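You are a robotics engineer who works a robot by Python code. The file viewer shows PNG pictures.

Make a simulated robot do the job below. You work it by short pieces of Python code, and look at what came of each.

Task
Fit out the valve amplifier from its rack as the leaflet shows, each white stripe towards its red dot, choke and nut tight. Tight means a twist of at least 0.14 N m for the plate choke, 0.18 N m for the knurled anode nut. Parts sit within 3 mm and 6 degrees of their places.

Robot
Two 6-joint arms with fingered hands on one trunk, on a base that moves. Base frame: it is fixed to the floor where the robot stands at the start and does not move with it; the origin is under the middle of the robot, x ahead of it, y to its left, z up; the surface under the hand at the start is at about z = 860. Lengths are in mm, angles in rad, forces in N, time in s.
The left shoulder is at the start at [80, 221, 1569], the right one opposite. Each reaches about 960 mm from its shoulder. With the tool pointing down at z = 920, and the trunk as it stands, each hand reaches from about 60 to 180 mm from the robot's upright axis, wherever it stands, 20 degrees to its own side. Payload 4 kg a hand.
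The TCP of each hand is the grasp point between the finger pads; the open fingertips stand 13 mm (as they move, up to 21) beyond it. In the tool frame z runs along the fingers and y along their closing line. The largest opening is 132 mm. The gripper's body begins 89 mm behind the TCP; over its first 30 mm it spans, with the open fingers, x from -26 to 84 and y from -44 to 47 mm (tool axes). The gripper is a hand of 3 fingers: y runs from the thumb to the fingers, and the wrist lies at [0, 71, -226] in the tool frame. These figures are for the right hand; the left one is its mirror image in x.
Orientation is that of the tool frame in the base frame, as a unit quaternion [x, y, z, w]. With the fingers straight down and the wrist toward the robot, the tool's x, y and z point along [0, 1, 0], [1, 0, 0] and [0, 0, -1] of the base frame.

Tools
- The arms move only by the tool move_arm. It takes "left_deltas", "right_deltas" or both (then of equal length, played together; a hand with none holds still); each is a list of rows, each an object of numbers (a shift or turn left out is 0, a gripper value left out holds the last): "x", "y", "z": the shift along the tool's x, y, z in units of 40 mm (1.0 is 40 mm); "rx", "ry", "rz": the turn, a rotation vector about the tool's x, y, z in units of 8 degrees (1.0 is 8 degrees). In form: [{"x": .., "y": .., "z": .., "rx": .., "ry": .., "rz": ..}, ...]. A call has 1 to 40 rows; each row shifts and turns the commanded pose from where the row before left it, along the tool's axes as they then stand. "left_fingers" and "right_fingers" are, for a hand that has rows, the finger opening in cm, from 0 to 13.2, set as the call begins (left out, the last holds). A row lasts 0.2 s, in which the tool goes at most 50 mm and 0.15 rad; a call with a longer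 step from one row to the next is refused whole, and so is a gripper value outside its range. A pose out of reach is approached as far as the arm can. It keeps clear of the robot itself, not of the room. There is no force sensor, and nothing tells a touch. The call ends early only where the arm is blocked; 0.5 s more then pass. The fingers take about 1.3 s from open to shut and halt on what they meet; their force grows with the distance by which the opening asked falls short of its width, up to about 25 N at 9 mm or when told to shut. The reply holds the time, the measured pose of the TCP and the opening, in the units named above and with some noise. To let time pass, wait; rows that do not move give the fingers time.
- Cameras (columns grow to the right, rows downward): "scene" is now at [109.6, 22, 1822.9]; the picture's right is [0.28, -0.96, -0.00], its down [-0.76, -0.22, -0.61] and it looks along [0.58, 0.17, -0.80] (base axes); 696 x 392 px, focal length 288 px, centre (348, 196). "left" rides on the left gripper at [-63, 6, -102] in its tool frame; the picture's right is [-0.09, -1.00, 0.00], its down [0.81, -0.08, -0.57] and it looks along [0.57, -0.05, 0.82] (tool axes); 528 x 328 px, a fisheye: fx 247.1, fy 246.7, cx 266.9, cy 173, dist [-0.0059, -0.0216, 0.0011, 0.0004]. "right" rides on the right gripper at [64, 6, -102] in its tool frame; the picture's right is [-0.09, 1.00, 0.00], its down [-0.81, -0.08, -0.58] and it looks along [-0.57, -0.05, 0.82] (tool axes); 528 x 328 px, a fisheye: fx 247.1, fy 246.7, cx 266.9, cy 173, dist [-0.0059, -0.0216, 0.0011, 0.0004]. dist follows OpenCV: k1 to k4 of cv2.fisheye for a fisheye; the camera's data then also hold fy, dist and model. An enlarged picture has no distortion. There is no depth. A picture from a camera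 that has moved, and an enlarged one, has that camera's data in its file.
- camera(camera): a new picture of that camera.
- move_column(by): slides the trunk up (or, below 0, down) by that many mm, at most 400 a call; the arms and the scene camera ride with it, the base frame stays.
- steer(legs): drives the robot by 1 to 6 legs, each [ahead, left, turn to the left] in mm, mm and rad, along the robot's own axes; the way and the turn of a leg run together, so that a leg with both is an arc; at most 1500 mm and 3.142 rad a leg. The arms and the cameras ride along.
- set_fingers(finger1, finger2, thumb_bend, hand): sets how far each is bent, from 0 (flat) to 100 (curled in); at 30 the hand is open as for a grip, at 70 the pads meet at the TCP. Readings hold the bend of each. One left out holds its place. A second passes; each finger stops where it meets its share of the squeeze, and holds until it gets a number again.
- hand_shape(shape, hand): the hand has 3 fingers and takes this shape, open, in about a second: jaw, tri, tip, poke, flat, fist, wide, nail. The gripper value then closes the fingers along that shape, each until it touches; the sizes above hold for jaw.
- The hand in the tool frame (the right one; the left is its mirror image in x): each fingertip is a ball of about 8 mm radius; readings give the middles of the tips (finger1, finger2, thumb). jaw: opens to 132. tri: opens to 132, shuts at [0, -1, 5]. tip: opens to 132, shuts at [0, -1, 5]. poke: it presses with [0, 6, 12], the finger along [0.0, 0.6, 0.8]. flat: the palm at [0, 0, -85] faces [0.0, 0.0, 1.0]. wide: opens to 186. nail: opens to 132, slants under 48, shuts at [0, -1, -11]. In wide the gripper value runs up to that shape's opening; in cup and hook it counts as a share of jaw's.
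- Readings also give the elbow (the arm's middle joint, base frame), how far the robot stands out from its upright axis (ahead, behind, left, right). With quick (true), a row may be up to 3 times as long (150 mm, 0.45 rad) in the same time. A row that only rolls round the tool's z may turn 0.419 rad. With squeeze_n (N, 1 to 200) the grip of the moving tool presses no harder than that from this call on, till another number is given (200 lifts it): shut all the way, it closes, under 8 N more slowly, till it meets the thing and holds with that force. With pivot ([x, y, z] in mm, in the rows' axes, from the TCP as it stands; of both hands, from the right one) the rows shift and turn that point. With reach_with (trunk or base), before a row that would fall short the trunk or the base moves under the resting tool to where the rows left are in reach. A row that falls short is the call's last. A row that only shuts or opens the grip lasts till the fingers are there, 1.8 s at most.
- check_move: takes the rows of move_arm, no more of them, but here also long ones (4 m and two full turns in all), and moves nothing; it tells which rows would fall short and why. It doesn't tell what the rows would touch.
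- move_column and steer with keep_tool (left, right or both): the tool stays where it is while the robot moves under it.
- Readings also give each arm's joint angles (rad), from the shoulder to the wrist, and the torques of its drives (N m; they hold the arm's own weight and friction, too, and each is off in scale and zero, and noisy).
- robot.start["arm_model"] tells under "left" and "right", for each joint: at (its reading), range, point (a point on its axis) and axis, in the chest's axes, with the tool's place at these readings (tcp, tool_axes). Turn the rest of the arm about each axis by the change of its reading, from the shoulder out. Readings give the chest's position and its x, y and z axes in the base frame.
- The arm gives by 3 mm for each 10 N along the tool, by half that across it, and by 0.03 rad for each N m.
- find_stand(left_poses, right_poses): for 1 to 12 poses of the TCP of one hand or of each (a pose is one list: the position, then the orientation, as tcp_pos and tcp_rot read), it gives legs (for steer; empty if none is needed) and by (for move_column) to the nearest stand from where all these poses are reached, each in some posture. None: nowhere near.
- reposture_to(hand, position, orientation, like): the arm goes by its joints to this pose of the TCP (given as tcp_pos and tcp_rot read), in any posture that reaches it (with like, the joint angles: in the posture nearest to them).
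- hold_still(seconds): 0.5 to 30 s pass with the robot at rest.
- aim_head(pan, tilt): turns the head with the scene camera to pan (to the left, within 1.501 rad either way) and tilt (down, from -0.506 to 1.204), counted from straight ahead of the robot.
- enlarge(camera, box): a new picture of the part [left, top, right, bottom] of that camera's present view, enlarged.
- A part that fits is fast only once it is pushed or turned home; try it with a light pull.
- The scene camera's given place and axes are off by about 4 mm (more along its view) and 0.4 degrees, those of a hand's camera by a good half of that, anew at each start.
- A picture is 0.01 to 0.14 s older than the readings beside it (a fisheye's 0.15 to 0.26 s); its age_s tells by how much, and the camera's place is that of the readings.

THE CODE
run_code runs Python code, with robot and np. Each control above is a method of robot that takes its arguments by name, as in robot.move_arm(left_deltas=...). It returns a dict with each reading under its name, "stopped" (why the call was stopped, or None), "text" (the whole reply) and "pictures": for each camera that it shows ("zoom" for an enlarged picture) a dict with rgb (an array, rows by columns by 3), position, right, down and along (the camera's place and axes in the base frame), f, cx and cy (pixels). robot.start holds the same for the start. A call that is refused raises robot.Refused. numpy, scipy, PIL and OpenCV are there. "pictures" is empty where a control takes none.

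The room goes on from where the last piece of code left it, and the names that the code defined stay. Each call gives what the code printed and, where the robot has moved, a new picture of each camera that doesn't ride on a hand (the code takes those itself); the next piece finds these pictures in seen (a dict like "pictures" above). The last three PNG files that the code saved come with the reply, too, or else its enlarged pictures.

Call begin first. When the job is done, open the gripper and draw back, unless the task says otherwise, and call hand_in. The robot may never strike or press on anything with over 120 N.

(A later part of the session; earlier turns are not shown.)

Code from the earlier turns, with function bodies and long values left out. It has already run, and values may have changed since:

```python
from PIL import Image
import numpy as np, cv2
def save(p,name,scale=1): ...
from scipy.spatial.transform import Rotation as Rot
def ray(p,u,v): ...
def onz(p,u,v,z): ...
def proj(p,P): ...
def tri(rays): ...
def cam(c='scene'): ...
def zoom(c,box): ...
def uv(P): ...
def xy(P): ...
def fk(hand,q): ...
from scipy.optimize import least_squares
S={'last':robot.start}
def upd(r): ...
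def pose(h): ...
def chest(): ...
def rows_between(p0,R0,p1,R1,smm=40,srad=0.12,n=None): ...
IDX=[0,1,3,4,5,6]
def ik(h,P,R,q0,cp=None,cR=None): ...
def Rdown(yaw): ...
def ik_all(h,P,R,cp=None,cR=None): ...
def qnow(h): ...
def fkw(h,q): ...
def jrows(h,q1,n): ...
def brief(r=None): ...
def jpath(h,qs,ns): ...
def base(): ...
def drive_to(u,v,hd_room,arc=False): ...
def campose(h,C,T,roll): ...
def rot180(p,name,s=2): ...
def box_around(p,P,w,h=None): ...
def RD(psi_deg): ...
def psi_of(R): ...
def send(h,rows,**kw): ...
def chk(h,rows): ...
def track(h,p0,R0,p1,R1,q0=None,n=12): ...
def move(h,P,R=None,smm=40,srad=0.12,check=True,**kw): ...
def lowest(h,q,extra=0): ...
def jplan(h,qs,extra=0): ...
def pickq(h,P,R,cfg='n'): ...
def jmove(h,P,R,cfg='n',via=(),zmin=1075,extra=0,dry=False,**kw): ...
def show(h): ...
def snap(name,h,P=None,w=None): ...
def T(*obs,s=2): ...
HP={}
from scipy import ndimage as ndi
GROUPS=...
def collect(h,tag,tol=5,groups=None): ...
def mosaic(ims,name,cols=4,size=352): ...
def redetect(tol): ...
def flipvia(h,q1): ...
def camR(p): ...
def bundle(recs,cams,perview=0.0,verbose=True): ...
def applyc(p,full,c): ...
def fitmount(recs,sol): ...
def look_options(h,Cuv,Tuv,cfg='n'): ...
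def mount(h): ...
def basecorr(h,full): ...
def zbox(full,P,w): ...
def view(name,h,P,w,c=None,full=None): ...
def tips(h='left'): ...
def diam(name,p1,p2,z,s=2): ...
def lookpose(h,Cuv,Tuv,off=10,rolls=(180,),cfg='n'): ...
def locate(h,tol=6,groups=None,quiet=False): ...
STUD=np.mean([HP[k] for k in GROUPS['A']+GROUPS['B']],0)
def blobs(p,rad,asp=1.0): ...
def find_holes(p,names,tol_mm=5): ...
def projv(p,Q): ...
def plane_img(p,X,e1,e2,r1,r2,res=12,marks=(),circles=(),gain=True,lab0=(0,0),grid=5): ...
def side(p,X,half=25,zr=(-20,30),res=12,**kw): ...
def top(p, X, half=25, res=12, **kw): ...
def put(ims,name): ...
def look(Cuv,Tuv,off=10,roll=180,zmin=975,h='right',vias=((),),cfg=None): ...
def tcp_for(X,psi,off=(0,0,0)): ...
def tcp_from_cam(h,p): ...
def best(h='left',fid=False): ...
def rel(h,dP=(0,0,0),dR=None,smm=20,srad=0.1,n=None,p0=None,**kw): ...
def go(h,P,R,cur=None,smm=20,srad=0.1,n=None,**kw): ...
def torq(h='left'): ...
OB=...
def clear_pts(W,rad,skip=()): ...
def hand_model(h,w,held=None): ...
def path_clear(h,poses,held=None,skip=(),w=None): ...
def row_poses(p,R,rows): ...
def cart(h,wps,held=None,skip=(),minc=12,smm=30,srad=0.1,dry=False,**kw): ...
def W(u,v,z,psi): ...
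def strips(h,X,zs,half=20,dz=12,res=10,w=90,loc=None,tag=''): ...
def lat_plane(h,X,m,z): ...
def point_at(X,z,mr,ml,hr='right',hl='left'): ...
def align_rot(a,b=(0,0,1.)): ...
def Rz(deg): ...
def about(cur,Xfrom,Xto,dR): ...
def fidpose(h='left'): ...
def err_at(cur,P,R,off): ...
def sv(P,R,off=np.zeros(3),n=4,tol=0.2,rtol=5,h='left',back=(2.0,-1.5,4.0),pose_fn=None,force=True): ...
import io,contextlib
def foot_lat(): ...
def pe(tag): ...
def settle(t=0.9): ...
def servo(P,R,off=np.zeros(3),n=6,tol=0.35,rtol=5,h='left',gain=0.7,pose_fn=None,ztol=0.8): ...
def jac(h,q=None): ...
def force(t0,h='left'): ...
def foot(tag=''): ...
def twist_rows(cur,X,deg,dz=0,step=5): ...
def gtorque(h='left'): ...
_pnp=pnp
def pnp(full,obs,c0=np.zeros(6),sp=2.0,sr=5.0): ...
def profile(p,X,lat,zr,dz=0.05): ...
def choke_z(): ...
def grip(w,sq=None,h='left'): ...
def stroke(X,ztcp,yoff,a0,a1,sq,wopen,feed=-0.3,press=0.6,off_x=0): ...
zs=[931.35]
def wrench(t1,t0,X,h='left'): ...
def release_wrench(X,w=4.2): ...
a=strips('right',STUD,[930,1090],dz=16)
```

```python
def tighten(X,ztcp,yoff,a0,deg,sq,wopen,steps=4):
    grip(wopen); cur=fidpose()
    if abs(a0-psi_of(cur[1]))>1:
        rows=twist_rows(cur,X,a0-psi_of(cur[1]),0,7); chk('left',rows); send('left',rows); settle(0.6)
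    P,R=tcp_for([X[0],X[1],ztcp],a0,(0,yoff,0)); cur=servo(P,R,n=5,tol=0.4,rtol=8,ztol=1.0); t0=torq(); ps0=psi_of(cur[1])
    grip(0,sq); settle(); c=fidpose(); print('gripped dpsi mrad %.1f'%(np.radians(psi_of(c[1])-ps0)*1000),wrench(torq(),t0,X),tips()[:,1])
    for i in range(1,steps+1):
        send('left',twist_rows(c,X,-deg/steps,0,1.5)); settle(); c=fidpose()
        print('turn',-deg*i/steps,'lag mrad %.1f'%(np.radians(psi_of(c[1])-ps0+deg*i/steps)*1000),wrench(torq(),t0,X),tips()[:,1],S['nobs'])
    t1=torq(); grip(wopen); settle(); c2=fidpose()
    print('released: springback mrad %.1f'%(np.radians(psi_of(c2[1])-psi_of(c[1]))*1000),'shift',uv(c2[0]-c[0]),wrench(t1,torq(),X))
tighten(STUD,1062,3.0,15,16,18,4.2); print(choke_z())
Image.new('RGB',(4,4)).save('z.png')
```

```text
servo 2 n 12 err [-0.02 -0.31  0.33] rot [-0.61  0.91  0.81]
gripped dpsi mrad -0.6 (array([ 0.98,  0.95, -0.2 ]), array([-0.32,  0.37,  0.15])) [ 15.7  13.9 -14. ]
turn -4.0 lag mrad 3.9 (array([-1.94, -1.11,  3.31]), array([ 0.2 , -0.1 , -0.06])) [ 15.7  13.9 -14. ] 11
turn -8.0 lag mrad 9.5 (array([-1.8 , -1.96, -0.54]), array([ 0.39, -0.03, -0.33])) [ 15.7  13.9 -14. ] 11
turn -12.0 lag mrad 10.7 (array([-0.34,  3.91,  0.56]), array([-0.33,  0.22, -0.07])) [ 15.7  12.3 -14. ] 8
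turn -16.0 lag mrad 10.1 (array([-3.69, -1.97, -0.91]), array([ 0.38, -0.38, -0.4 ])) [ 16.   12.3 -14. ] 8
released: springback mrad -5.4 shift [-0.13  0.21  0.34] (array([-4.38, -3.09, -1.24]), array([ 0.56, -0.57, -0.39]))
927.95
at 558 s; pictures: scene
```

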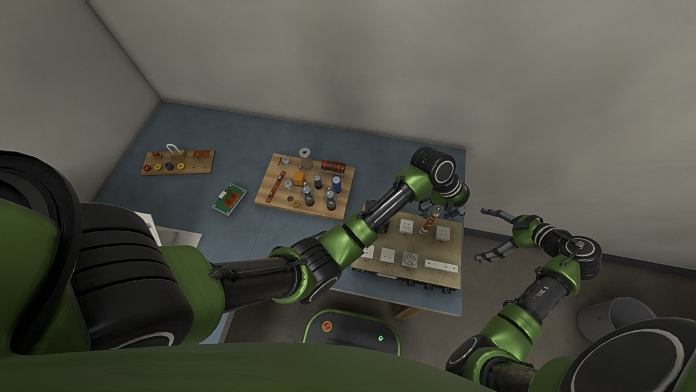

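```python
tighten(STUD,1062,3.0,20,28,25,4.2,steps=4); print(choke_z())
rel('left',(0,0,60),smm=15); settle()
a=strips('right',STUD,[930,1090],dz=16); put([a],'a.png'); show('left')
```

```text
servo 2 n 14 err [ 0.01 -0.28  0.57] rot [-3.69 -4.19  1.52]
gripped dpsi mrad 0.7 (array([-1.07, -3.68,  1.7 ]), array([ 0.72, -0.1 , -0.29])) [ 14.8  13.9 -14.8]
turn -7.0 lag mrad 1.7 (array([ 1.75, -1.93,  5.87]), array([ 0.46,  0.15, -0.4 ])) [ 14.6  12.1 -13.3] 12
turn -14.0 lag mrad 10.1 (array([-5.15, -4.58,  5.01]), array([ 0.91, -0.73, -0.64])) [ 14.6  12.1 -14.6] 11
turn -21.0 lag mrad 3.5 (array([ 0.52, -4.5 ,  6.36]), array([ 0.77, -0.2 , -0.66])) [ 14.7  10.7 -14.6] 8
turn -28.0 lag mrad 6.0 (array([ -4.52, -10.41,   5.13]), array([ 1.75, -0.82, -1.12])) [ 16.4   9.4 -14.6] 8
released: springback mrad -8.5 shift [-0.11 -1.67  0.75] (array([-0.96, -5.7 ,  5.67]), array([ 0.56, -0.16, -0.7 ]))
927.95
locate right 13 ABCLR d [-1.08  0.25  0.06 -1.13 -0.04  0.5 ] rms 0.05
side view right right=uv [-0.13 -0.99] elev 26 res 10
side view right right=uv [-0.13 -0.99] elev -7 res 10
left uv [ 492.18   78.21 1121.7 ] psi -8.16 z [0.09 0.07] w 42.0 q [-0.67  0.39  0.    1.57  0.59 -1.57  2.21]
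at 581 s; pictures: scene, a.png
```

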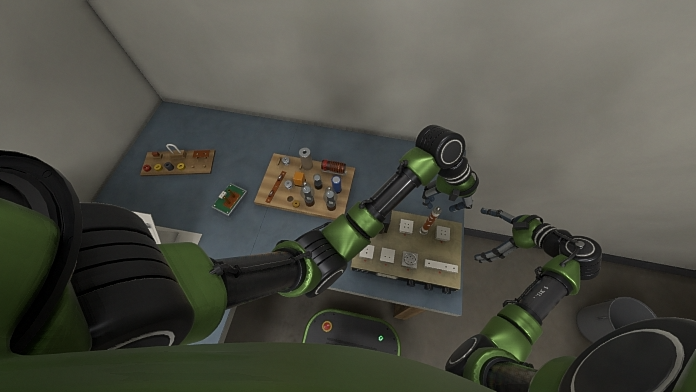

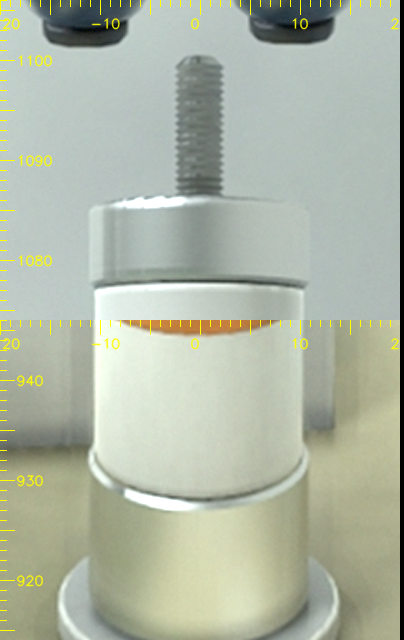

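```python
OB['choke']=('c',493.4,76.5,11,1086); OB['chstud']=('c',493.4,76.5,3,1101)
cart('left',[W(493,76,1150,0)],minc=-20,smm=15)
cart('left',[W(520,100,1150,0)],minc=5)
ims=[]
for w in (4.6,2.4):
    grip(w); settle(); P_,R_=best(); p=view('h','left',P_+R_@[0,0,-25],300); P_,R_=tcp_from_cam('left',p)
    ims.append(plane_img(p,P_,-R_[:,1],-R_[:,2],(-5,75),(-30,80),6,lab0=(0,0)))
    ims.append(plane_img(p,P_+R_[:,0]*-12,R_[:,1],-R_[:,2],(-5,75),(-30,80),6))
put(ims,'a.png')
```

```text
rows 2 clear (32.006197465478486, 'chstud', 0) margin 0.45 q [-0.66  0.41  0.    1.63  0.54 -1.56  2.36]
rows 2 clear (39.464713180564175, 'chstud', 0) margin 0.41 q [-0.65  0.32  0.    1.77  0.54 -1.6   2.37]
at 587 s; pictures: scene, a.png
```

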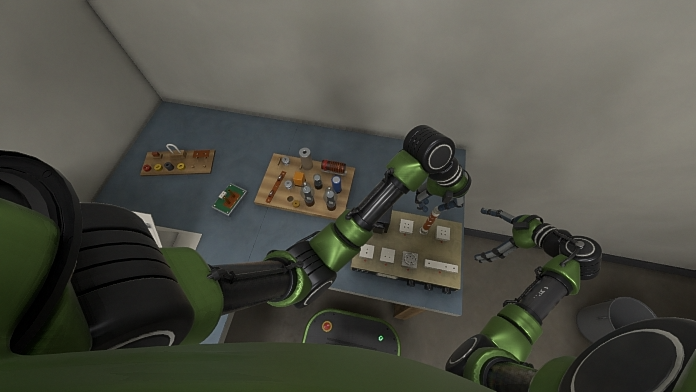

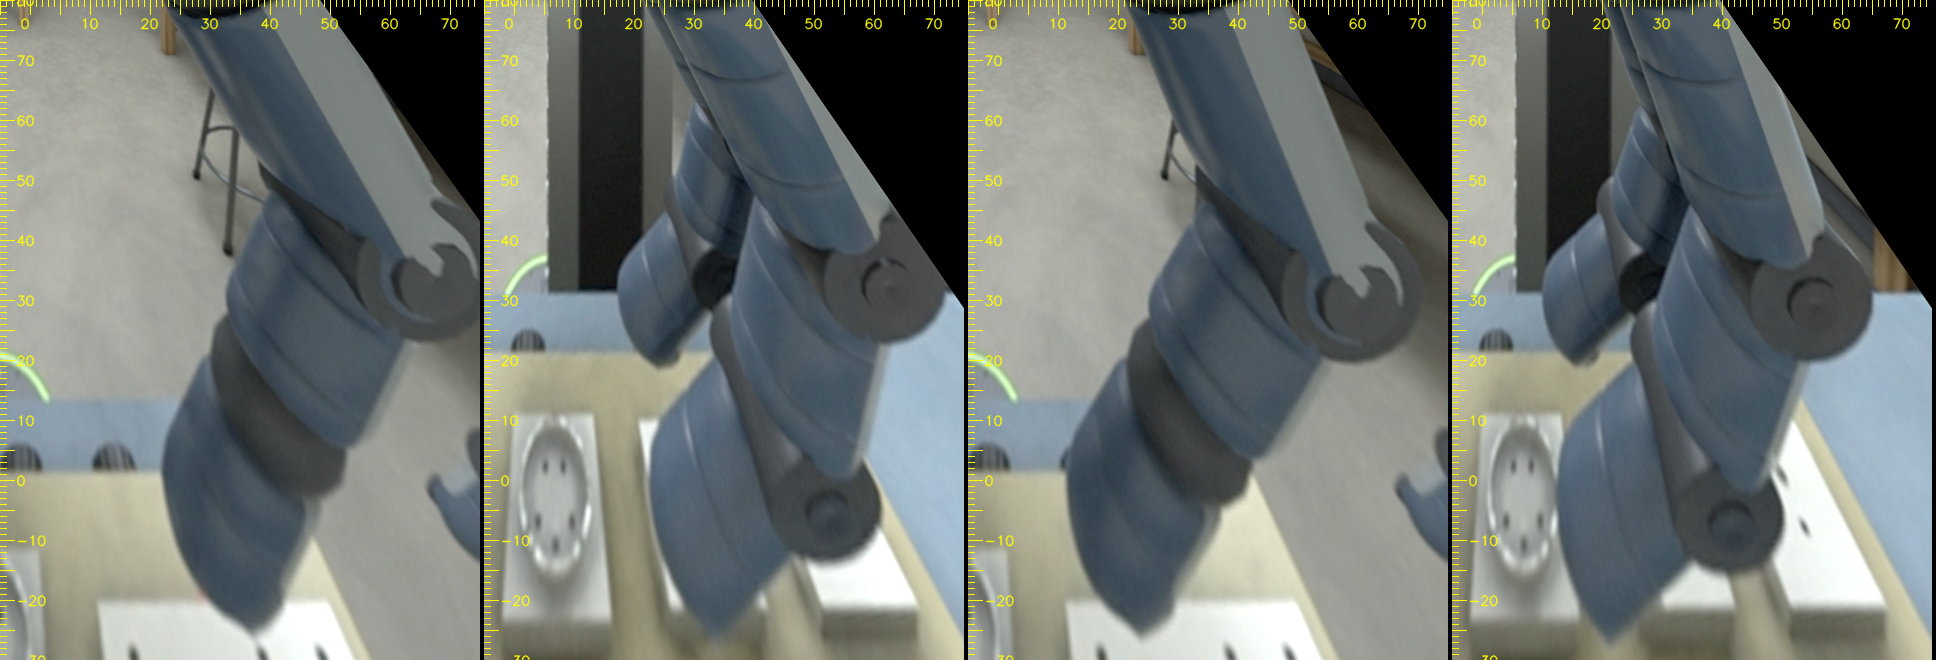

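```python
def hand_model(h,w,held=None):
    s=-1 if h=='left' else 1; t=w/2+8; k=w/3+39; pts=[]
    for x,sg in ((12,1),(-12,1),(0,-1)):
        pts+=[(x,sg*t,4.5,8.5),(x,sg*(t+1),12,8),(x,sg*(t+11),-12,10),(x,sg*(t+11+k)/2,-27,10),(x,sg*k,-42,11),(x,sg*(k+36)/2,-58,11),(x,sg*36,-75,12)]
    pts+=[(0,0,-125,46),(s*64,6,-108,22),(0,25,-165,48),(0,71,-226,60)]
    return np.array(pts+(held or []),float)
def jgo(h,qs,held=None,skip=(),minc=25,dry=False,**kw):
    rows,lo,vm=jplan(h,qs); cl=path_clear(h,row_poses(*pose(h),rows),held,skip); print('jgo rows',len(rows),'clear',cl)
    if dry: return
    if cl[0]<minc: raise RuntimeError('too near')
    for i in range(0,len(rows),40):
        chk(h,rows[i:i+40]); r=send(h,rows[i:i+40],**kw)
        if r.get('stopped'): raise RuntimeError('stopped')
grip(9)
o=lookpose('left',(870,280,1070),(860,37,970),off=0,rolls=(135,150,165,180,195,210,225))
for a in o: print(a[0],uv(a[1]),a[3],round(a[4],2))
```

```text
135 [ 861.94  171.38 1017.89] [ 0.16 -0.54  0.    2.14 -0.12 -1.23 -1.18] 0.42
150 [ 863.83  171.56 1017.25] [-0.03 -0.54  0.    2.16 -0.39 -1.24 -1.09] 0.41
150 [ 863.83  171.56 1017.25] [-0.03 -0.54  0.    2.16  2.75  1.24  2.05] 0.11
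165 [ 865.83  171.55 1017.08] [-0.22 -0.54  0.    2.14 -0.65 -1.29 -1.02] 0.42
165 [ 865.83  171.55 1017.08] [-0.22 -0.54  0.    2.14  2.49  1.29  2.12] 0.37
180 [ 867.8   171.34 1017.39] [-0.4  -0.52  0.    2.1  -0.89 -1.36 -0.99] 0.47
180 [ 867.8   171.34 1017.39] [-0.4  -0.52  0.    2.1   2.25  1.36  2.15] 0.47
195 [ 869.61  170.95 1018.17] [-0.55 -0.51  0.    2.03 -1.11 -1.43 -1.01] 0.54
195 [ 869.61  170.95 1018.17] [-0.55 -0.51  0.    2.03  2.03  1.43  2.14] 0.54
210 [ 871.13  170.4  1019.35] [-0.67 -0.49  0.    1.94 -1.31 -1.49 -1.05] 0.51
210 [ 871.13  170.4  1019.35] [-0.67 -0.49  0.    1.94  1.83  1.49  2.09] 0.51
225 [ 872.26  169.73 1020.86] [-0.76 -0.47  0.    1.84 -1.49 -1.53 -1.11] 0.48
225 [ 872.26  169.73 1020.86] [-0.76 -0.47  0.    1.84  1.65  1.53  2.03] 0.48
at 588 s; pictures: scene
```

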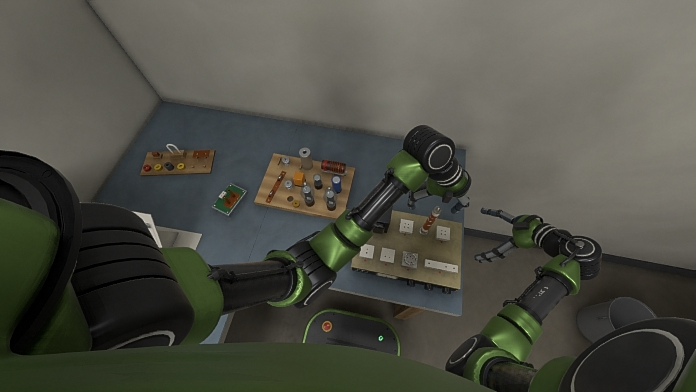

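```python
a=[a for a in o if a[0]==165 and a[3][5]<0][0]
jgo('left',[[-0.2,0.0,0,2.15,0.2,-1.65,1.0],[-0.15,-0.4,0,2.3,-0.4,-1.5,-0.6],a[3]]); grip(13); settle(); show('left')
ims=[]
for n,X,w,zr,half in [('vA',(899.4,37.3,955),190,(-85,85),35),('vB',(819.5,37.9,955),190,(-85,85),35),('small',(885.8,-34.5,925),130,(-55,115),35),('blue',(815.8,-34,925),130,(-55,115),35),('relay',(956.5,-34.5,925),130,(-55,115),35)]:
    X=xy(X); ims.append(side(view(n+'side','left',X,w),X,half=half,zr=zr,res=5))
put(ims,'a.png')
```

```text
jgo rows 33 clear (22.97807993297397, 'chstud', 0)
Traceback (most recent call last):
  File "code63", line 3, in <module>
    jgo('left',[[-0.2,0.0,0,2.15,0.2,-1.65,1.0],[-0.15,-0.4,0,2.3,-0.4,-1.5,-0.6],a[3]]); grip(13); settle(); show('left')
    ~~~^^^^^^^^^^^^^^^^^^^^^^^^^^^^^^^^^^^^^^^^^^^^^^^^^^^^^^^^^^^^^^^^^^^^^^^^^^^^^^^^^
  File "code62", line 11, in jgo
    if cl[0]<minc: raise RuntimeError('too near')
                   ^^^^^^^^^^^^^^^^^^^^^^^^^^^^^^
RuntimeError: too near
at 588 s; pictures: none, as the robot has not moved
```

```python
jgo('left',[[-0.2,0.0,0,2.15,0.2,-1.65,1.0],[-0.15,-0.4,0,2.3,-0.4,-1.5,-0.6],a[3]],minc=20); grip(13); settle(); show('left')
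ims=[]
for n,X,w,zr,half in [('vA',(899.4,37.3,955),190,(-85,85),35),('vB',(819.5,37.9,955),190,(-85,85),35),('small',(885.8,-34.5,925),130,(-55,115),35),('blue',(815.8,-34,925),130,(-55,115),35),('relay',(956.5,-34.5,925),130,(-55,115),35)]:
    X=xy(X); ims.append(side(view(n+'side','left',X,w),X,half=half,zr=zr,res=5))
put(ims,'a.png')
```

```text
jgo rows 33 clear (22.97807993297397, 'chstud', 0)
left uv [ 867.81  168.41 1015.6 ] psi -180.95 z [ -9.58 -30.77] w 130.5 q [-0.23 -0.54  0.    2.14 -0.65 -1.29 -1.02]
side view left right=uv [-0.99 -0.1 ] elev 26 res 5
side view left right=uv [-0.97  0.23] elev 25 res 5
side view left right=uv [-1.   -0.03] elev 25 res 5
side view left right=uv [-0.98  0.19] elev 25 res 5
side view left right=uv [-0.97 -0.25] elev 24 res 5
at 598 s; pictures: scene, a.png
```

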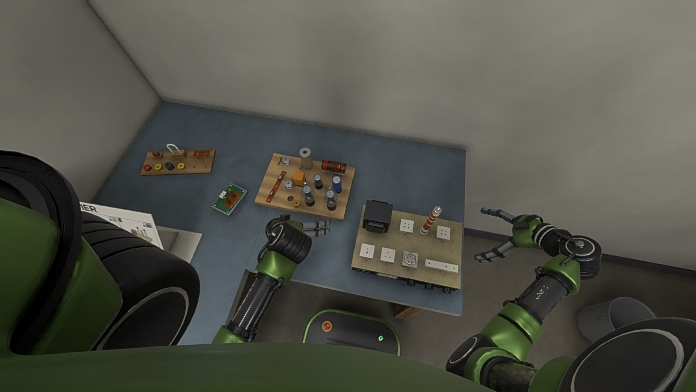

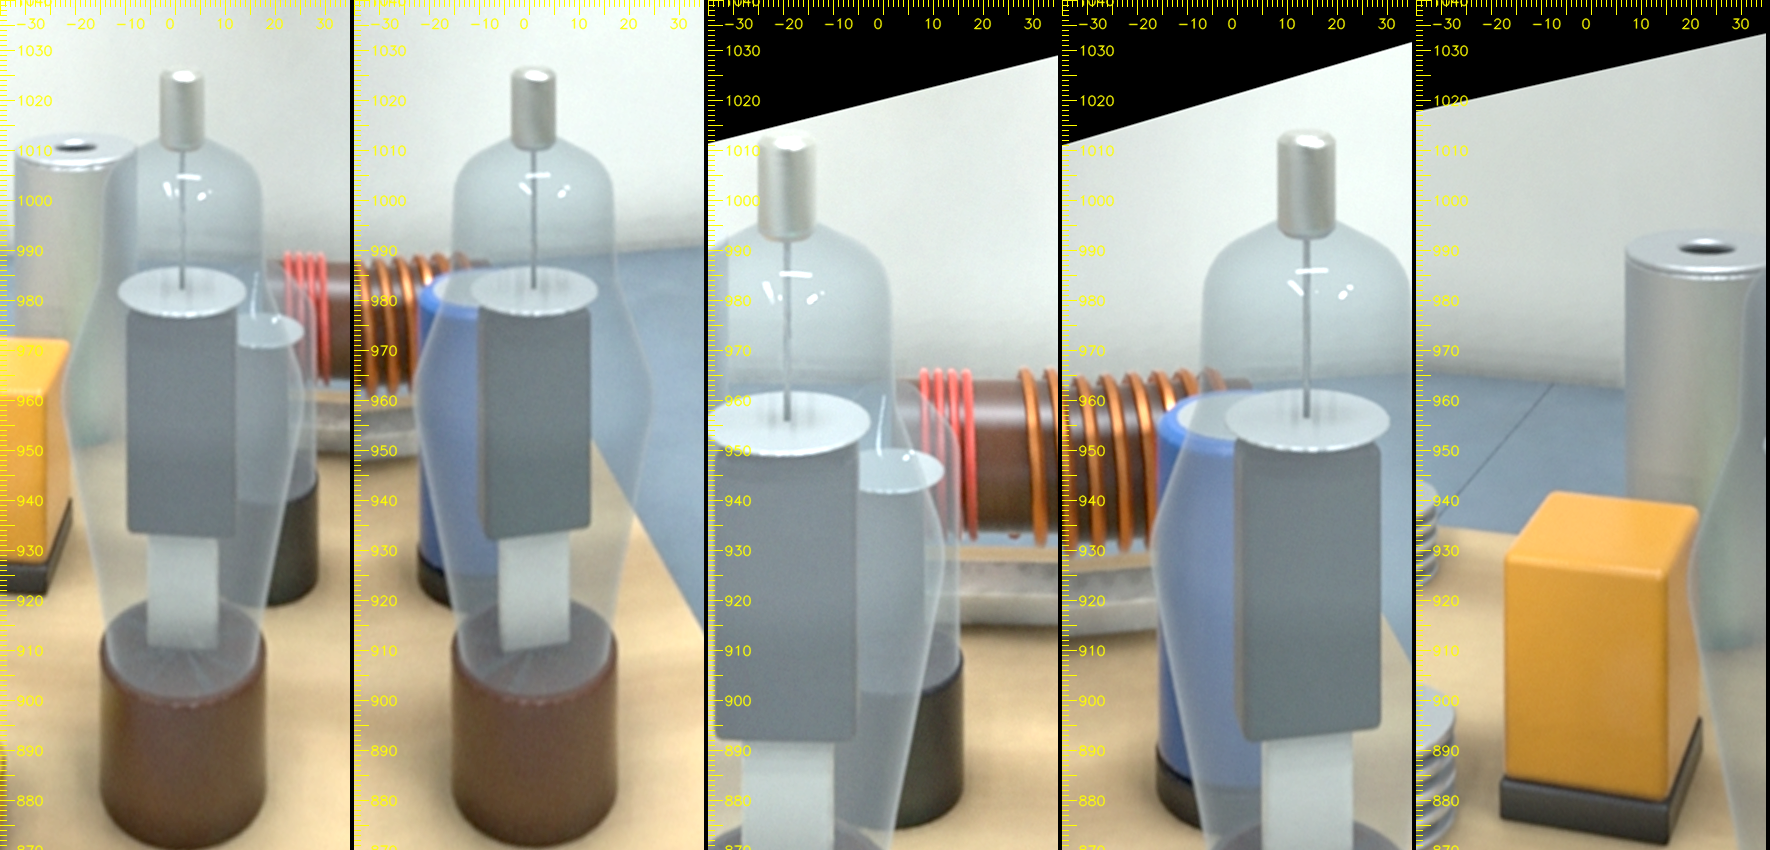

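```python
grip(5.4)
VA=xy([898.0,37.0,1026.5]); P,R=tcp_for([VA[0],VA[1],1075],135,(0,1.5,0)); q=pickq('left',P,R); print(q)
jgo('left',[[-0.1,-0.25,0,2.25,-0.5,-1.45,-1.6],q],minc=20); move('left',P,R); 
P,R=tcp_for([VA[0],VA[1],1055],135,(0,1.5,0)); move('left',P,R); settle(); show('left')
def hoverpic(X,circs,w=130,half=28,res=9,name='hv'):
    p=view(name,'left',X,w); S['hv']=p; S['cur']=tcp_from_cam('left',p)
    return top(p,X,half,res,circles=[(np.array([X[0],X[1],z]),r) for z,r in circs],marks=[X])
i1=hoverpic(VA,[(1026.5,4.5)],110,14,18); Xb=np.array([VA[0],VA[1],982.5]); i2=hoverpic(Xb,[(982.5,12.5),(963,23.5),(910,16.5),(883,16.5)],140,50,5)
put([i1,i2],'a.png')
```

```text
[-0.07  0.05  0.    1.89 -0.51 -1.45 -2.35]
jgo rows 12 clear (25.733462413591383, 'vA', 11)
left uv [ 899.9    36.12 1054.1 ] psi 134.75 z [-0.29  0.15] w 54.2 q [-0.07  0.02  0.    1.87 -0.51 -1.41 -2.33]
at 605 s; pictures: scene, a.png
```

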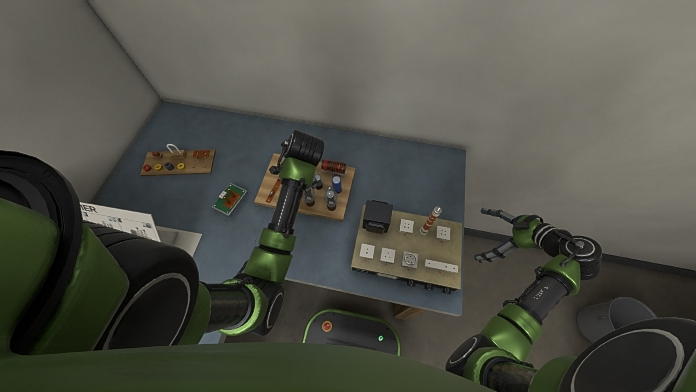

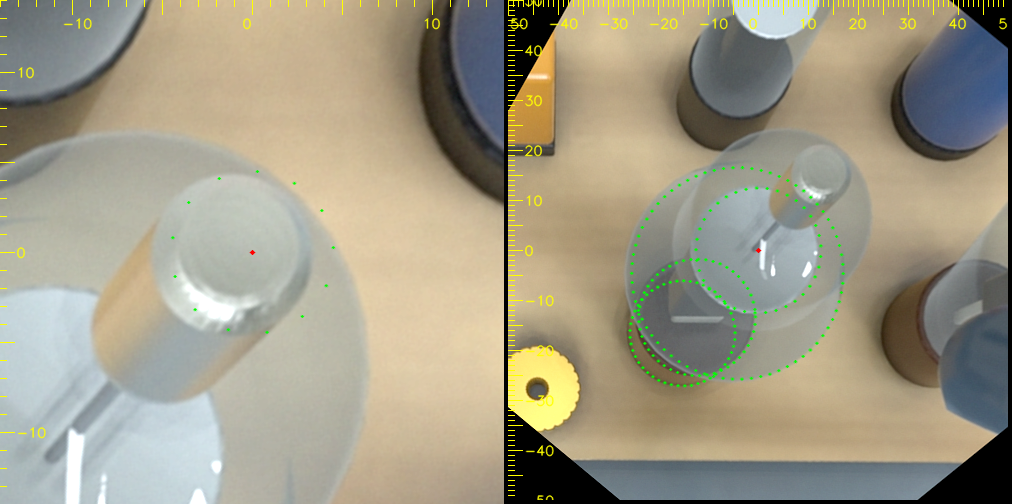

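```python
def lift(dz,steps,t0=None,fmax=25,h='left'):
    t0=torq(h) if t0 is None else t0
    for s in steps:
        rel(h,(0,0,s),smm=2 if s<6 else 6); settle(0.6); F=force(t0,h); print('lift',s,'F',np.round(F,1),'z %.1f'%pose(h)[0][2],tips(h)[:,1])
        if F[2]>fmax: return False
    return True
VA=xy([898.7,36.9,999.5]); P,R=tcp_for(VA,135,(0,1.6,0))
go('left',P,R,S['cur'],smm=10); settle(); show('left'); t0=torq()
i1=hoverpic(np.array([VA[0],VA[1],1026.5]),[(1026.5,4.5),(995,16)],220,40,6); print(S['cur'][1].T@(VA-S['cur'][0]))
grip(0,18); settle(); print(tips(),force(t0))
i2=hoverpic(np.array([VA[0],VA[1],1026.5]),[(1026.5,4.5),(995,16)],220,40,6)
put([i1,i2],'a.png')
```

```text
left uv [ 899.7    35.04 1001.1 ] psi 134.75 z [0.33 0.1 ] w 54.2 q [-0.07  0.01  0.    1.72 -0.53 -1.28 -2.25]
[-0.5   1.57  1.49]
[[-11.8  20.1   4.6]
 [ 12.   20.3   4.3]
 [  0.5 -19.8   2.8]] [ 0.62 -0.14 -0.04]
at 611 s; pictures: scene, a.png
```

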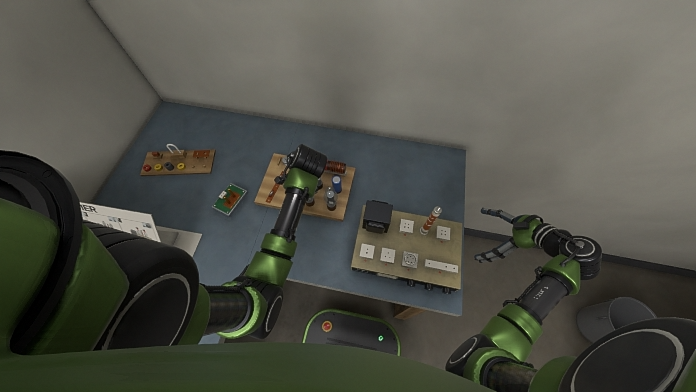

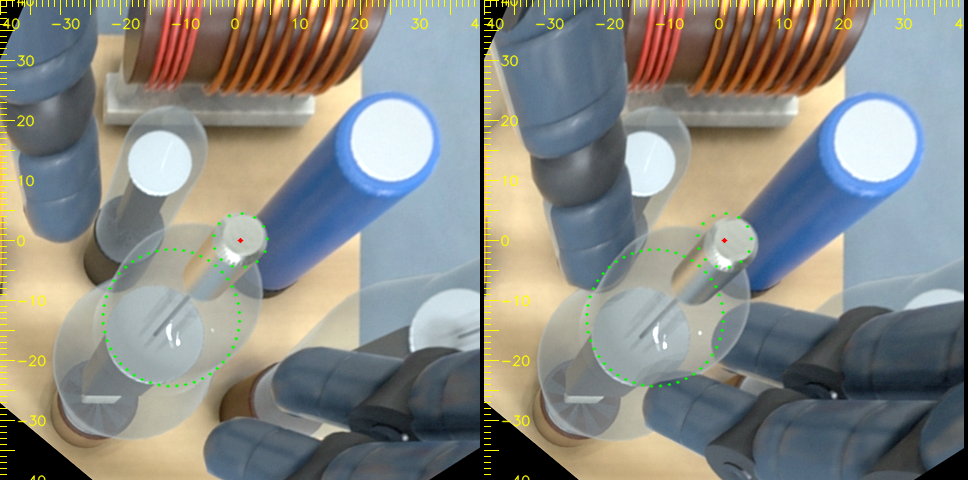

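```python
ok=lift(0,[2,2,3,4,5,5],t0)
if ok: lift(0,[25],t0)
save(view('s','scene',xy([898,37,960]),90),'a.png')
```

```text
lift 2 F [ 0.8 -0.2  0.9] z 1002.1 [ 20.1  20.3 -19.1]
lift 2 F [ 0.9 -0.7  0.6] z 1003.7 [ 20.1  20.3 -19.1]
lift 3 F [0.4 0.2 1.7] z 1006.2 [ 20.1  20.3 -19.1]
lift 4 F [0.9 1.1 1.8] z 1011.1 [ 18.9  20.3 -19.1]
lift 5 F [ 0.9 -0.1  0.6] z 1015.9 [ 18.9  20.3 -19.1]
lift 5 F [ 0.4 -0.6  0.5] z 1022.3 [ 18.9  20.3 -19.1]
lift 25 F [ 0.6 -0.8  0.4] z 1045.1 [ 18.9  20.3 -19.1]
at 621 s; pictures: scene, a.png
```

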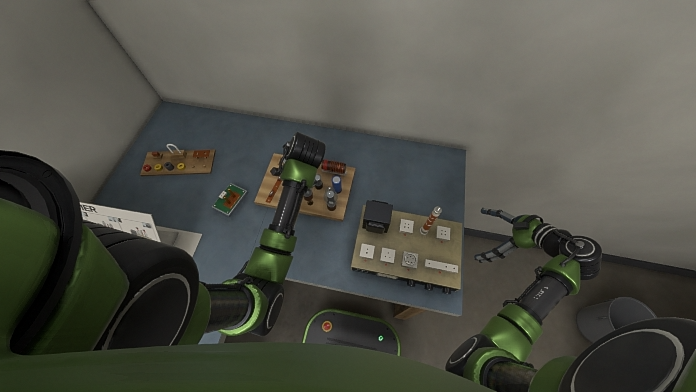

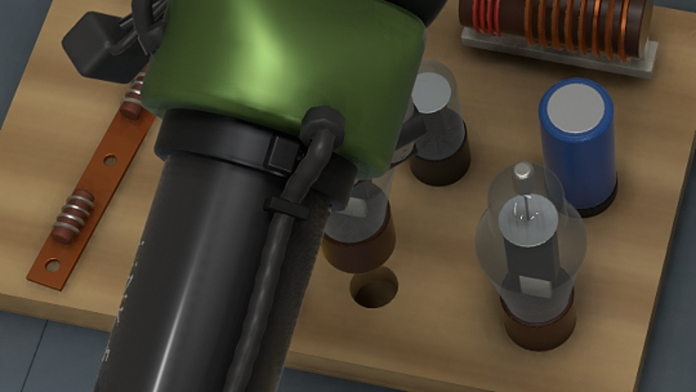

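```python
del OB['vA']
VALVE=[(0,1.6,z,r) for z,r in((0,16),(20,19),(37,24),(60,21),(80,18),(100,18),(112,18),(122,13))]
SA=np.mean([HP[k] for k in GROUPS['A']],0); SB=np.mean([HP[k] for k in GROUPS['B']],0); print(uv(SA),uv(SB))
cart('left',[W(899,37,1175,135)],VALVE,smm=20)
for z in (1090,1110,1130,1150):
    try: print(z,pickq('left',*tcp_for([SA[0],SA[1],z],-45,(0,1.6,0))))
    except RuntimeError: print(z,'no')
qA=pickq('left',*tcp_for([SA[0],SA[1],1100],-45,(0,1.6,0)))
print(qnow('left'))
for via in ([[-0.1,0.2,0,2.0,0,-1.8,0],[-0.45,0.55,0,1.55,0.6,-1.95,1.2]],[[-0.1,0.2,0,2.0,0,-1.8,0],[-0.55,0.55,0,1.5,0.7,-1.95,1.4]],[[-0.1,0.2,0,2.0,0,-1.8,0],[-0.6,0.5,0,1.6,0.7,-1.95,1.4]]):
    print([uv(fkw('left',v)[0]) for v in via]); jgo('left',via+[qA],VALVE,dry=True)
```

```text
[553.41  76.42 931.5 ] [433.42  76.55 931.5 ]
rows 7 clear (30.19075305029253, 'vB', 0) margin 0.30 q [-0.07  0.16  0.    2.08 -0.51 -1.71 -2.5 ]
1090 [-0.55  0.41  0.    1.44  0.74 -1.93  1.58]
1110 [-0.55  0.42  0.    1.49  0.75 -1.97  1.62]
1130 no
1150 no
[-0.08  0.15  0.    2.1  -0.52 -1.73 -2.49]
[array([ 820.18, -103.14, 1230.3 ]), array([ 564.94,  -57.  , 1205.29])]
jgo rows 35 clear (20.745772360340503, 'vB', 1)
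[array([ 820.18, -103.14, 1230.3 ]), array([ 513.12,    3.54, 1185.67])]
jgo rows 36 clear (19.655449843035584, 'choke', 34)
[array([ 820.18, -103.14, 1230.3 ]), array([ 496.15,   31.21, 1192.78])]
jgo rows 36 clear (13.36018849524163, 'choke', 34)
at 623 s; pictures: scene
```

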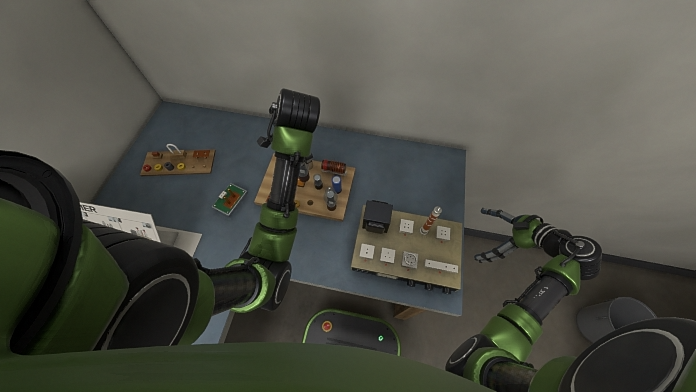

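```python
jgo('left',[[-0.05,0.22,0,2.15,-0.45,-1.8,-2.0],[-0.1,0.2,0,2.05,0,-1.8,0],[-0.45,0.55,0,1.55,0.6,-1.95,1.2]],VALVE,minc=20); print(tips()[:,1])
jgo('left',[pickq('left',*tcp_for([SA[0],SA[1]-10,1105],-45,(0,1.6,0)))],VALVE,minc=15)
cart('left',[tcp_for([SA[0],SA[1],1085],-45,(0,1.6,0))],VALVE,minc=10,smm=10); settle(); show('left')
look((250,190,1050),(553,77,940),cfg='p')
a=strips('right',SA,[945,1095],half=25,dz=22,res=10); b=strips('left',SA,[975,1105],half=25,dz=22,res=10,w=130)
put([a,b],'a.png')
```

```text
jgo rows 31 clear (40.03865158745576, 'vB', 0)
[ 19.1  20.3 -20. ]
jgo rows 5 clear (22.19959663154546, 'choke', 4)
rows 3 clear (18.000000000000227, 'sockets', 2) margin 0.06 q [-0.55  0.41  0.    1.43  0.74 -1.93  1.57]
left uv [ 552.3   76.7 1084.5] psi -45.25 z [ 0.29 -0.15] w 24.6 q [-0.56  0.4   0.    1.45  0.73 -1.93  1.58]
locate right 17 ABCLRS d [ 0.93  1.04  0.09  0.41 -1.27 -1.07] rms 0.12
side view right right=uv [-0.36 -0.93] elev 18 res 10
side view right right=uv [-0.36 -0.93] elev -8 res 10
locate left 13 BCLRS d [ 0.09 -0.04  0.01 -0.49  1.6   2.11] rms 0.10
side view left right=uv [ 0.75 -0.66] elev 74 res 10
side view left right=uv [ 0.75 -0.66] elev 53 res 10
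at 636 s; pictures: scene, a.png
```

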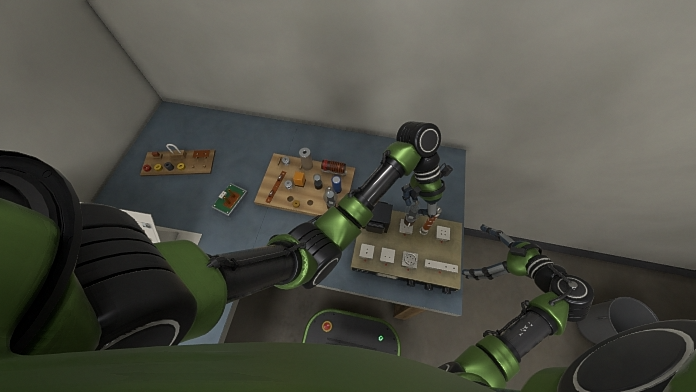

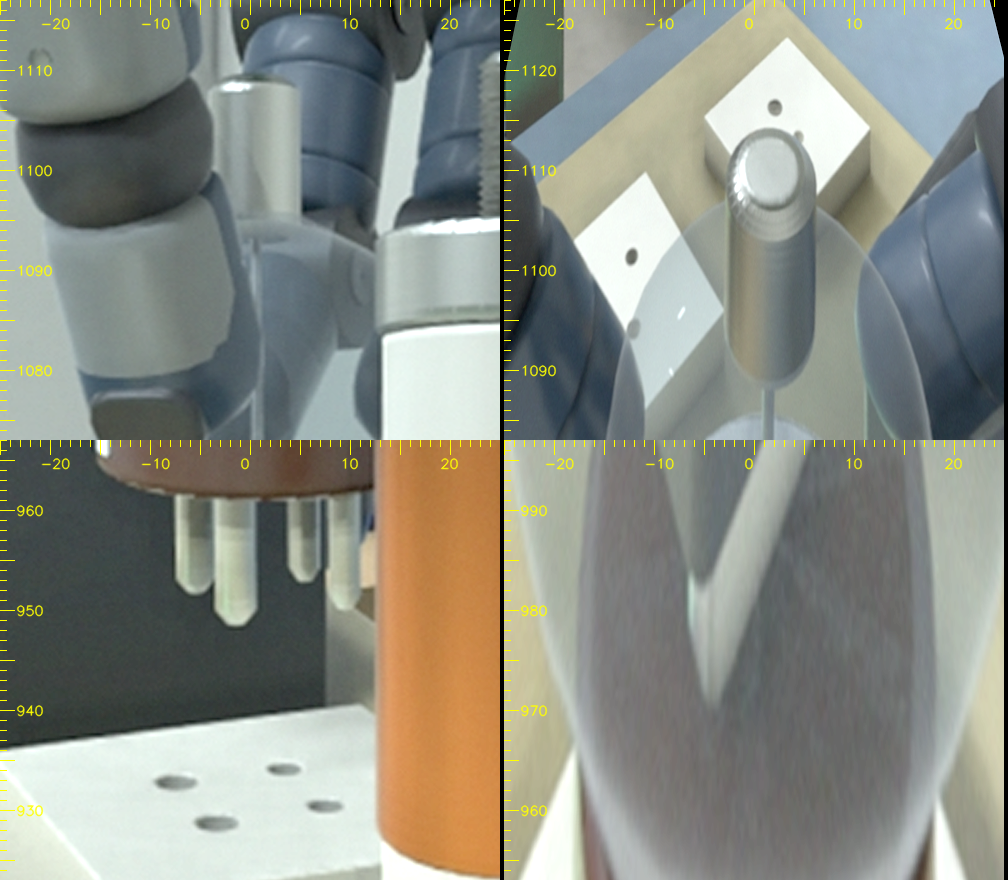

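```python
def panel(h,X,z,half=20,dz=12,res=10,w=90,loc=None,**kw):
    full,c,obs=loc or S['loc_'+h]; Y=np.array([X[0],X[1],z]); p=view('pn',h,Y,w,c,full)
    with contextlib.redirect_stdout(io.StringIO()): im=side(p,Y,half=half,zr=(-dz,dz),res=res,**kw)
    return dict(im=im,o=np.array(p['position']),X=Y,e1=S['e1'],e2=np.array([0,0,1.]),a0=-half,b1=dz,res=res)
def tpanel(h,X,half=20,res=10,w=90,loc=None,**kw):
    full,c,obs=loc or S['loc_'+h]; p=view('pn',h,X,w,c,full)
    return dict(im=top(p,X,half,res,**kw),o=np.array(p['position']),X=np.array(X),e1=xy([-1,0,0.]),e2=xy([0,-1,0.]),a0=-half,b1=half,res=res)
def board(cols,name='a.png'):
    S['reg']=[]; x=0; ims=[]
    for col in cols:
        y=0; Wd=max(p['im'].shape[1] for p in col); st=[]
        for p in col:
            S['reg'].append((x,y,p)); y+=p['im'].shape[0]; st.append(np.pad(p['im'],((0,0),(0,Wd-p['im'].shape[1]),(0,0))))
        ims.append(np.concatenate(st,0)); x+=Wd+4
    put(ims,name)
def pray(x,y):
    for x0,y0,p in S['reg']:
        if x0<=x<x0+p['im'].shape[1] and y0<=y<y0+p['im'].shape[0]:
            Y=p['X']+p['e1']*(p['a0']+(x-x0)/p['res'])+p['e2']*(p['b1']-(y-y0)/p['res']); d=Y-p['o']; return p['o'],d/np.linalg.norm(d)
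    raise ValueError('outside')
def fitpart(pts,lats,X0,yaw0=0,tilt_sd=30,yaw_sd=200):
    """pts: (model xyz in base axes at the goal turn, px, py); lats: (model height, px, py) on the axis, sideways only"""
    def pos(x): return np.array(X0)+x[:3],Rot.from_rotvec(x[3:]/1000).as_matrix()
    def res(x):
        t,Q=pos(x); r=[]
        for m,px,py in pts:
            o,d=pray(px,py); v=t+Q@np.array(m)-o; e1=np.cross(d,[0,0,1]); e1/=np.linalg.norm(e1); e2=np.cross(e1,d); r+=[v@e1/0.08,v@e2/0.2]
        for m,px,py in lats:
            o,d=pray(px,py); m=np.array([0,0,m]) if np.isscalar(m) else np.array(m); v=t+Q@m-o; e1=np.cross(d,[0,0,1]); e1/=np.linalg.norm(e1); r+=[v@e1/0.12]
        return np.r_[r,x[3:5]/tilt_sd,x[5]/yaw_sd,x[:3]/50]
    s=least_squares(res,np.zeros(6)); sd=np.sqrt(np.diag(np.linalg.inv(s.jac.T@s.jac)))
    t,Q=pos(s.x); print('part at',uv(t),'rot mrad',uv(s.x[3:]),'sd',sd,'res',np.round(s.fun[:-6],1))
    cur=tcp_from_cam('left',S['pos_left']); S['inhand']=(cur[1].T@(t-cur[0]),cur[1].T@Q); print('in hand',S['inhand'][0])
    return t,Q
def goal(X,dR=np.eye(3)):
    off,Qh=S['inhand']; R=dR@Qh.T; return np.array(X)-R@off,R
def locboth(ht=3):
    for h in('right','left'):
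        full,c,obs=locate(h,ht); S['loc_'+h]=(full,c,obs); S['pos_'+h]=applyc(full,full,c)
locboth()
board([[panel('right',SA,1098,20,16,12),panel('right',SA,947,20,22,12)],[panel('left',SA,1105,22,16,11,w=130),panel('left',SA,985,22,26,11,w=130)]])
```

```text
locate right 17 ABCLRS d [ 0.93  1.03  0.1   0.39 -1.28 -1.06] rms 0.12
locate left 14 BCLRS d [ 0.09 -0.05  0.01 -0.5   1.59  2.12] rms 0.10
at 636 s; pictures: a.png
```

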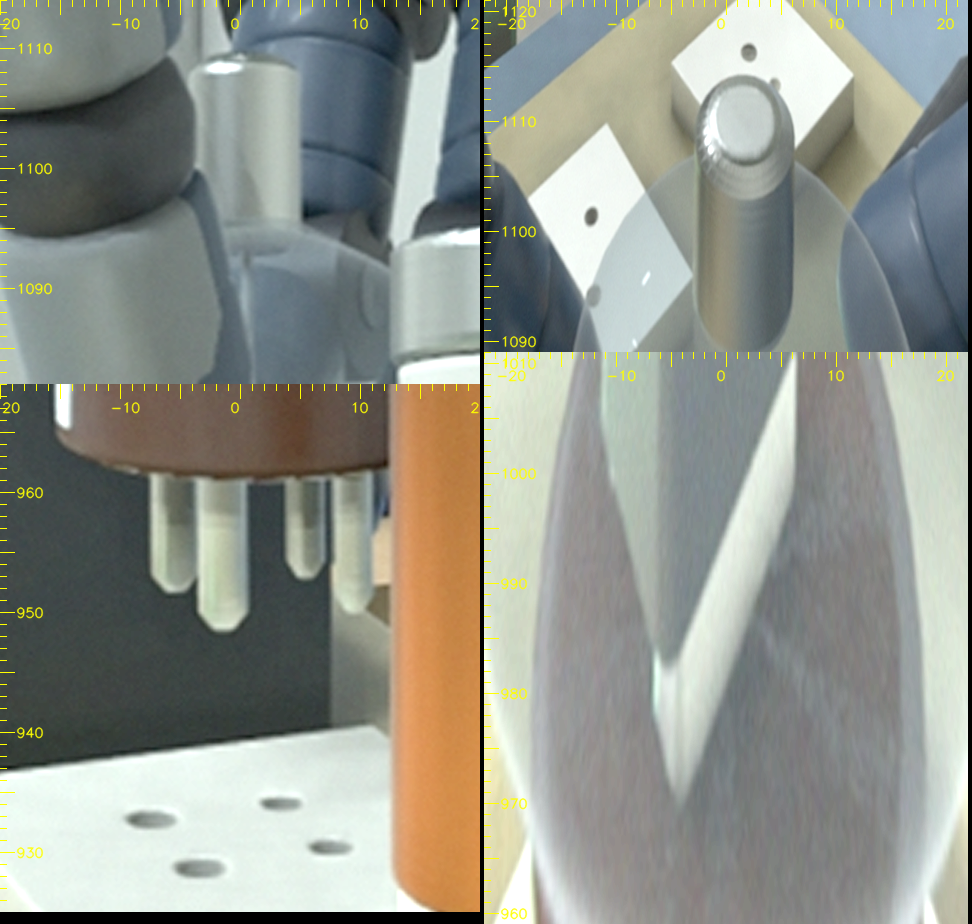

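```python
def pm(k,C): v=HP[k]-C; return np.array([v[0],v[1],0])
t,Q=fitpart([(pm('A3',SA),172.5,590),(pm('A4',SA),222.5,629),(pm('A1',SA),304.5,577),(pm('A2',SA),354,611)],[(153,247,120),(153,744.5,200),(22,728,800)],SA+[0,0,20])
P,R=goal(SA+[0,0,3.5]); OFF=S['inhand'][0]; cur=servo(P,R,OFF,tol=0.3)
locboth()
board([[panel('right',SA,1082,20,16,12),panel('right',SA,938,20,14,12,marks=[HP[k] for k in GROUPS['A']])],[panel('left',SA,1089,22,16,11,w=130),panel('left',SA,955,22,16,11,w=130)]])
```

```text
part at [551.94  74.9  951.13] rot mrad [-2.68 17.84 -2.82] sd [0.15 0.05 0.11 0.8  1.44 6.95] res [ 1.5 -0.2  0.2  0.2 -0.8  0.1 -0.9 -0.1  0.  -0.  -0.1]
in hand [ -2.     0.64 132.95]
  servo 6 n 14 err [0.35 0.75 0.49] rot [ 2.76 -0.74 -2.32]
locate right 13 BCLRS d [ 0.75  1.11  0.26  0.72 -0.69 -0.42] rms 0.09
locate left 15 BCLRS d [ 0.37 -0.15  0.79 -0.04 -0.43  1.86] rms 0.08
at 645 s; pictures: scene, a.png
```

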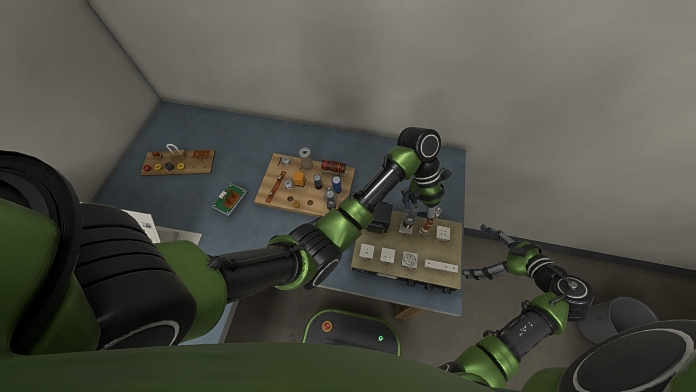

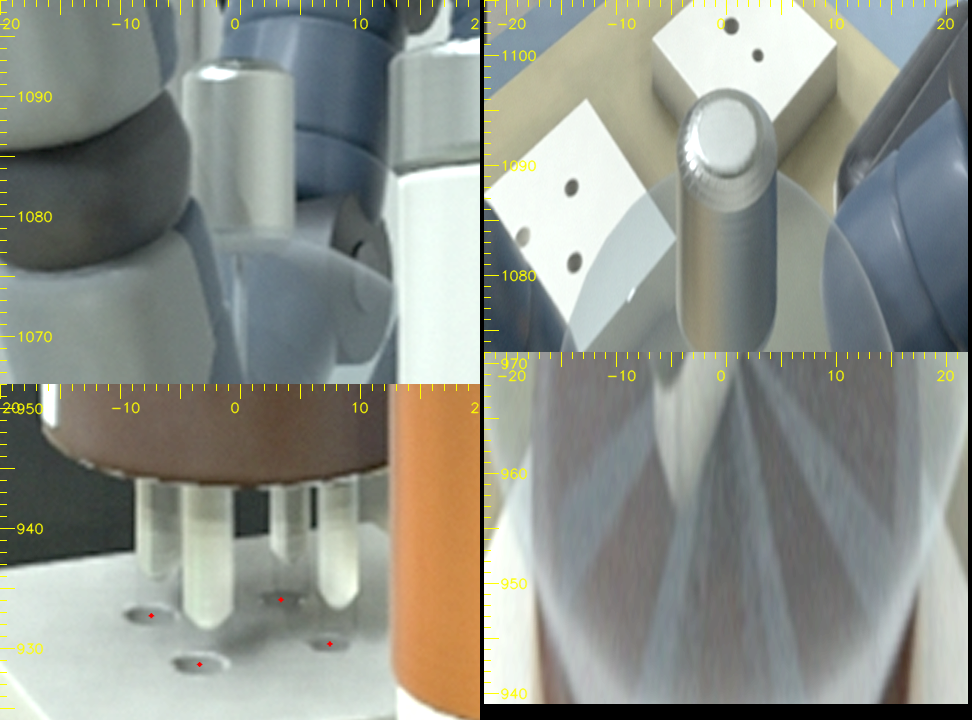

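```python
def insert(X,steps,fmax=6,t0=None,pose_fn=None):
    t0=torq() if t0 is None else t0; S['t0']=t0
    for d in steps:
        rel('left',(0,0,-d),smm=0.8); settle(0.7); cur=(pose_fn or fidpose)('left'); F=force(t0); e=uv(cur[0]+cur[1]@OFF-X)
        print('down',d,'tip',e,'F',np.round(F,1),'n',S['nobs'])
        if F[2]<-fmax: break
    return e,F
P,R=goal(SA+[0,0,1.8]); cur=servo(P,R,OFF,tol=0.3,n=8,gain=0.6)
e,F=insert(SA,[1.5,1.5,1.5,1.5],6)
locboth(); board([[panel('right',SA,938,20,14,12)]])
```

```text
servo 3 n 15 err [ 0.14 -0.21 -0.33] rot [ 2.09  1.22 -2.34]
down 1.5 tip [-0.51  0.32  0.36] F [-1.   1.1 -0.2] n 15
down 1.5 tip [ 0.26  0.56 -0.76] F [-0.9  0.4 -0.5] n 15
down 1.5 tip [ 0.07  0.01 -2.26] F [-0.4  0.6 -0.3] n 15
down 1.5 tip [ 0.7   0.29 -3.09] F [-0.4  0.9 -2.6] n 15
locate right 13 BCLRS d [ 0.83  1.14  0.22  0.75 -0.78 -0.48] rms 0.09
locate left 15 BCLRS d [-0.04  0.49 -0.66 -0.81 -0.79  1.18] rms 0.09
at 656 s; pictures: scene, a.png
```

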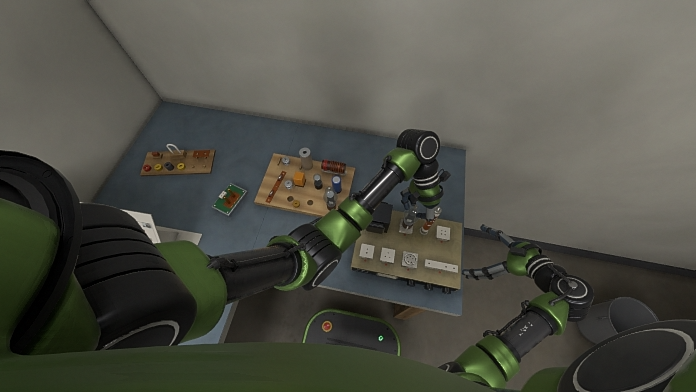

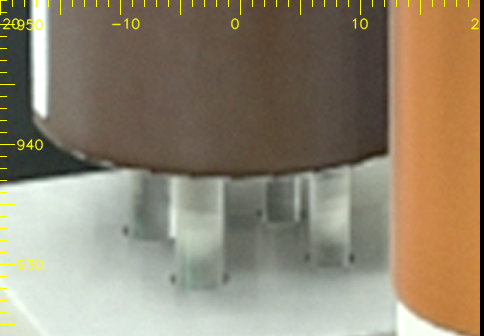

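```python
e,F=insert(SA,[2,2,2,2,2,1.5,1.5,1.5],17,S['t0'])
locboth(); board([[panel('right',SA,938,22,14,12)]]); print(tips())
```

```text
down 2 tip [ 0.22  0.27 -4.11] F [-0.1  1.4 -2. ] n 15
down 2 tip [-0.76 -0.28 -5.34] F [-0.1  1.  -6. ] n 15
down 2 tip [-0.15 -0.59 -8.04] F [-0.2  1.1 -5.4] n 15
down 2 tip [-0.87 -0.99 -8.94] F [-0.7  1.3 -8. ] n 15
down 2 tip [-0.29 -0.67 -9.51] F [ 0.3  0.9 -9.3] n 15
down 1.5 tip [ -0.5   -1.29 -10.14] F [  0.2   0.8 -11.6] n 15
down 1.5 tip [ -0.2   -0.93 -10.85] F [ -0.2   1.3 -14.1] n 15
down 1.5 tip [ -0.09  -1.35 -13.56] F [  0.2   1.4 -11.5] n 14
locate right 13 BCLRS d [ 0.4   0.12  0.23 -1.17 -1.1  -0.95] rms 0.07
locate left 14 BCLRS d [ 0.04 -0.02  1.03 -0.26 -1.3   0.55] rms 0.07
[[-11.8  19.1   4. ]
 [ 12.   20.3   4.3]
 [  0.1 -19.    2.6]]
at 667 s; pictures: scene, a.png
```

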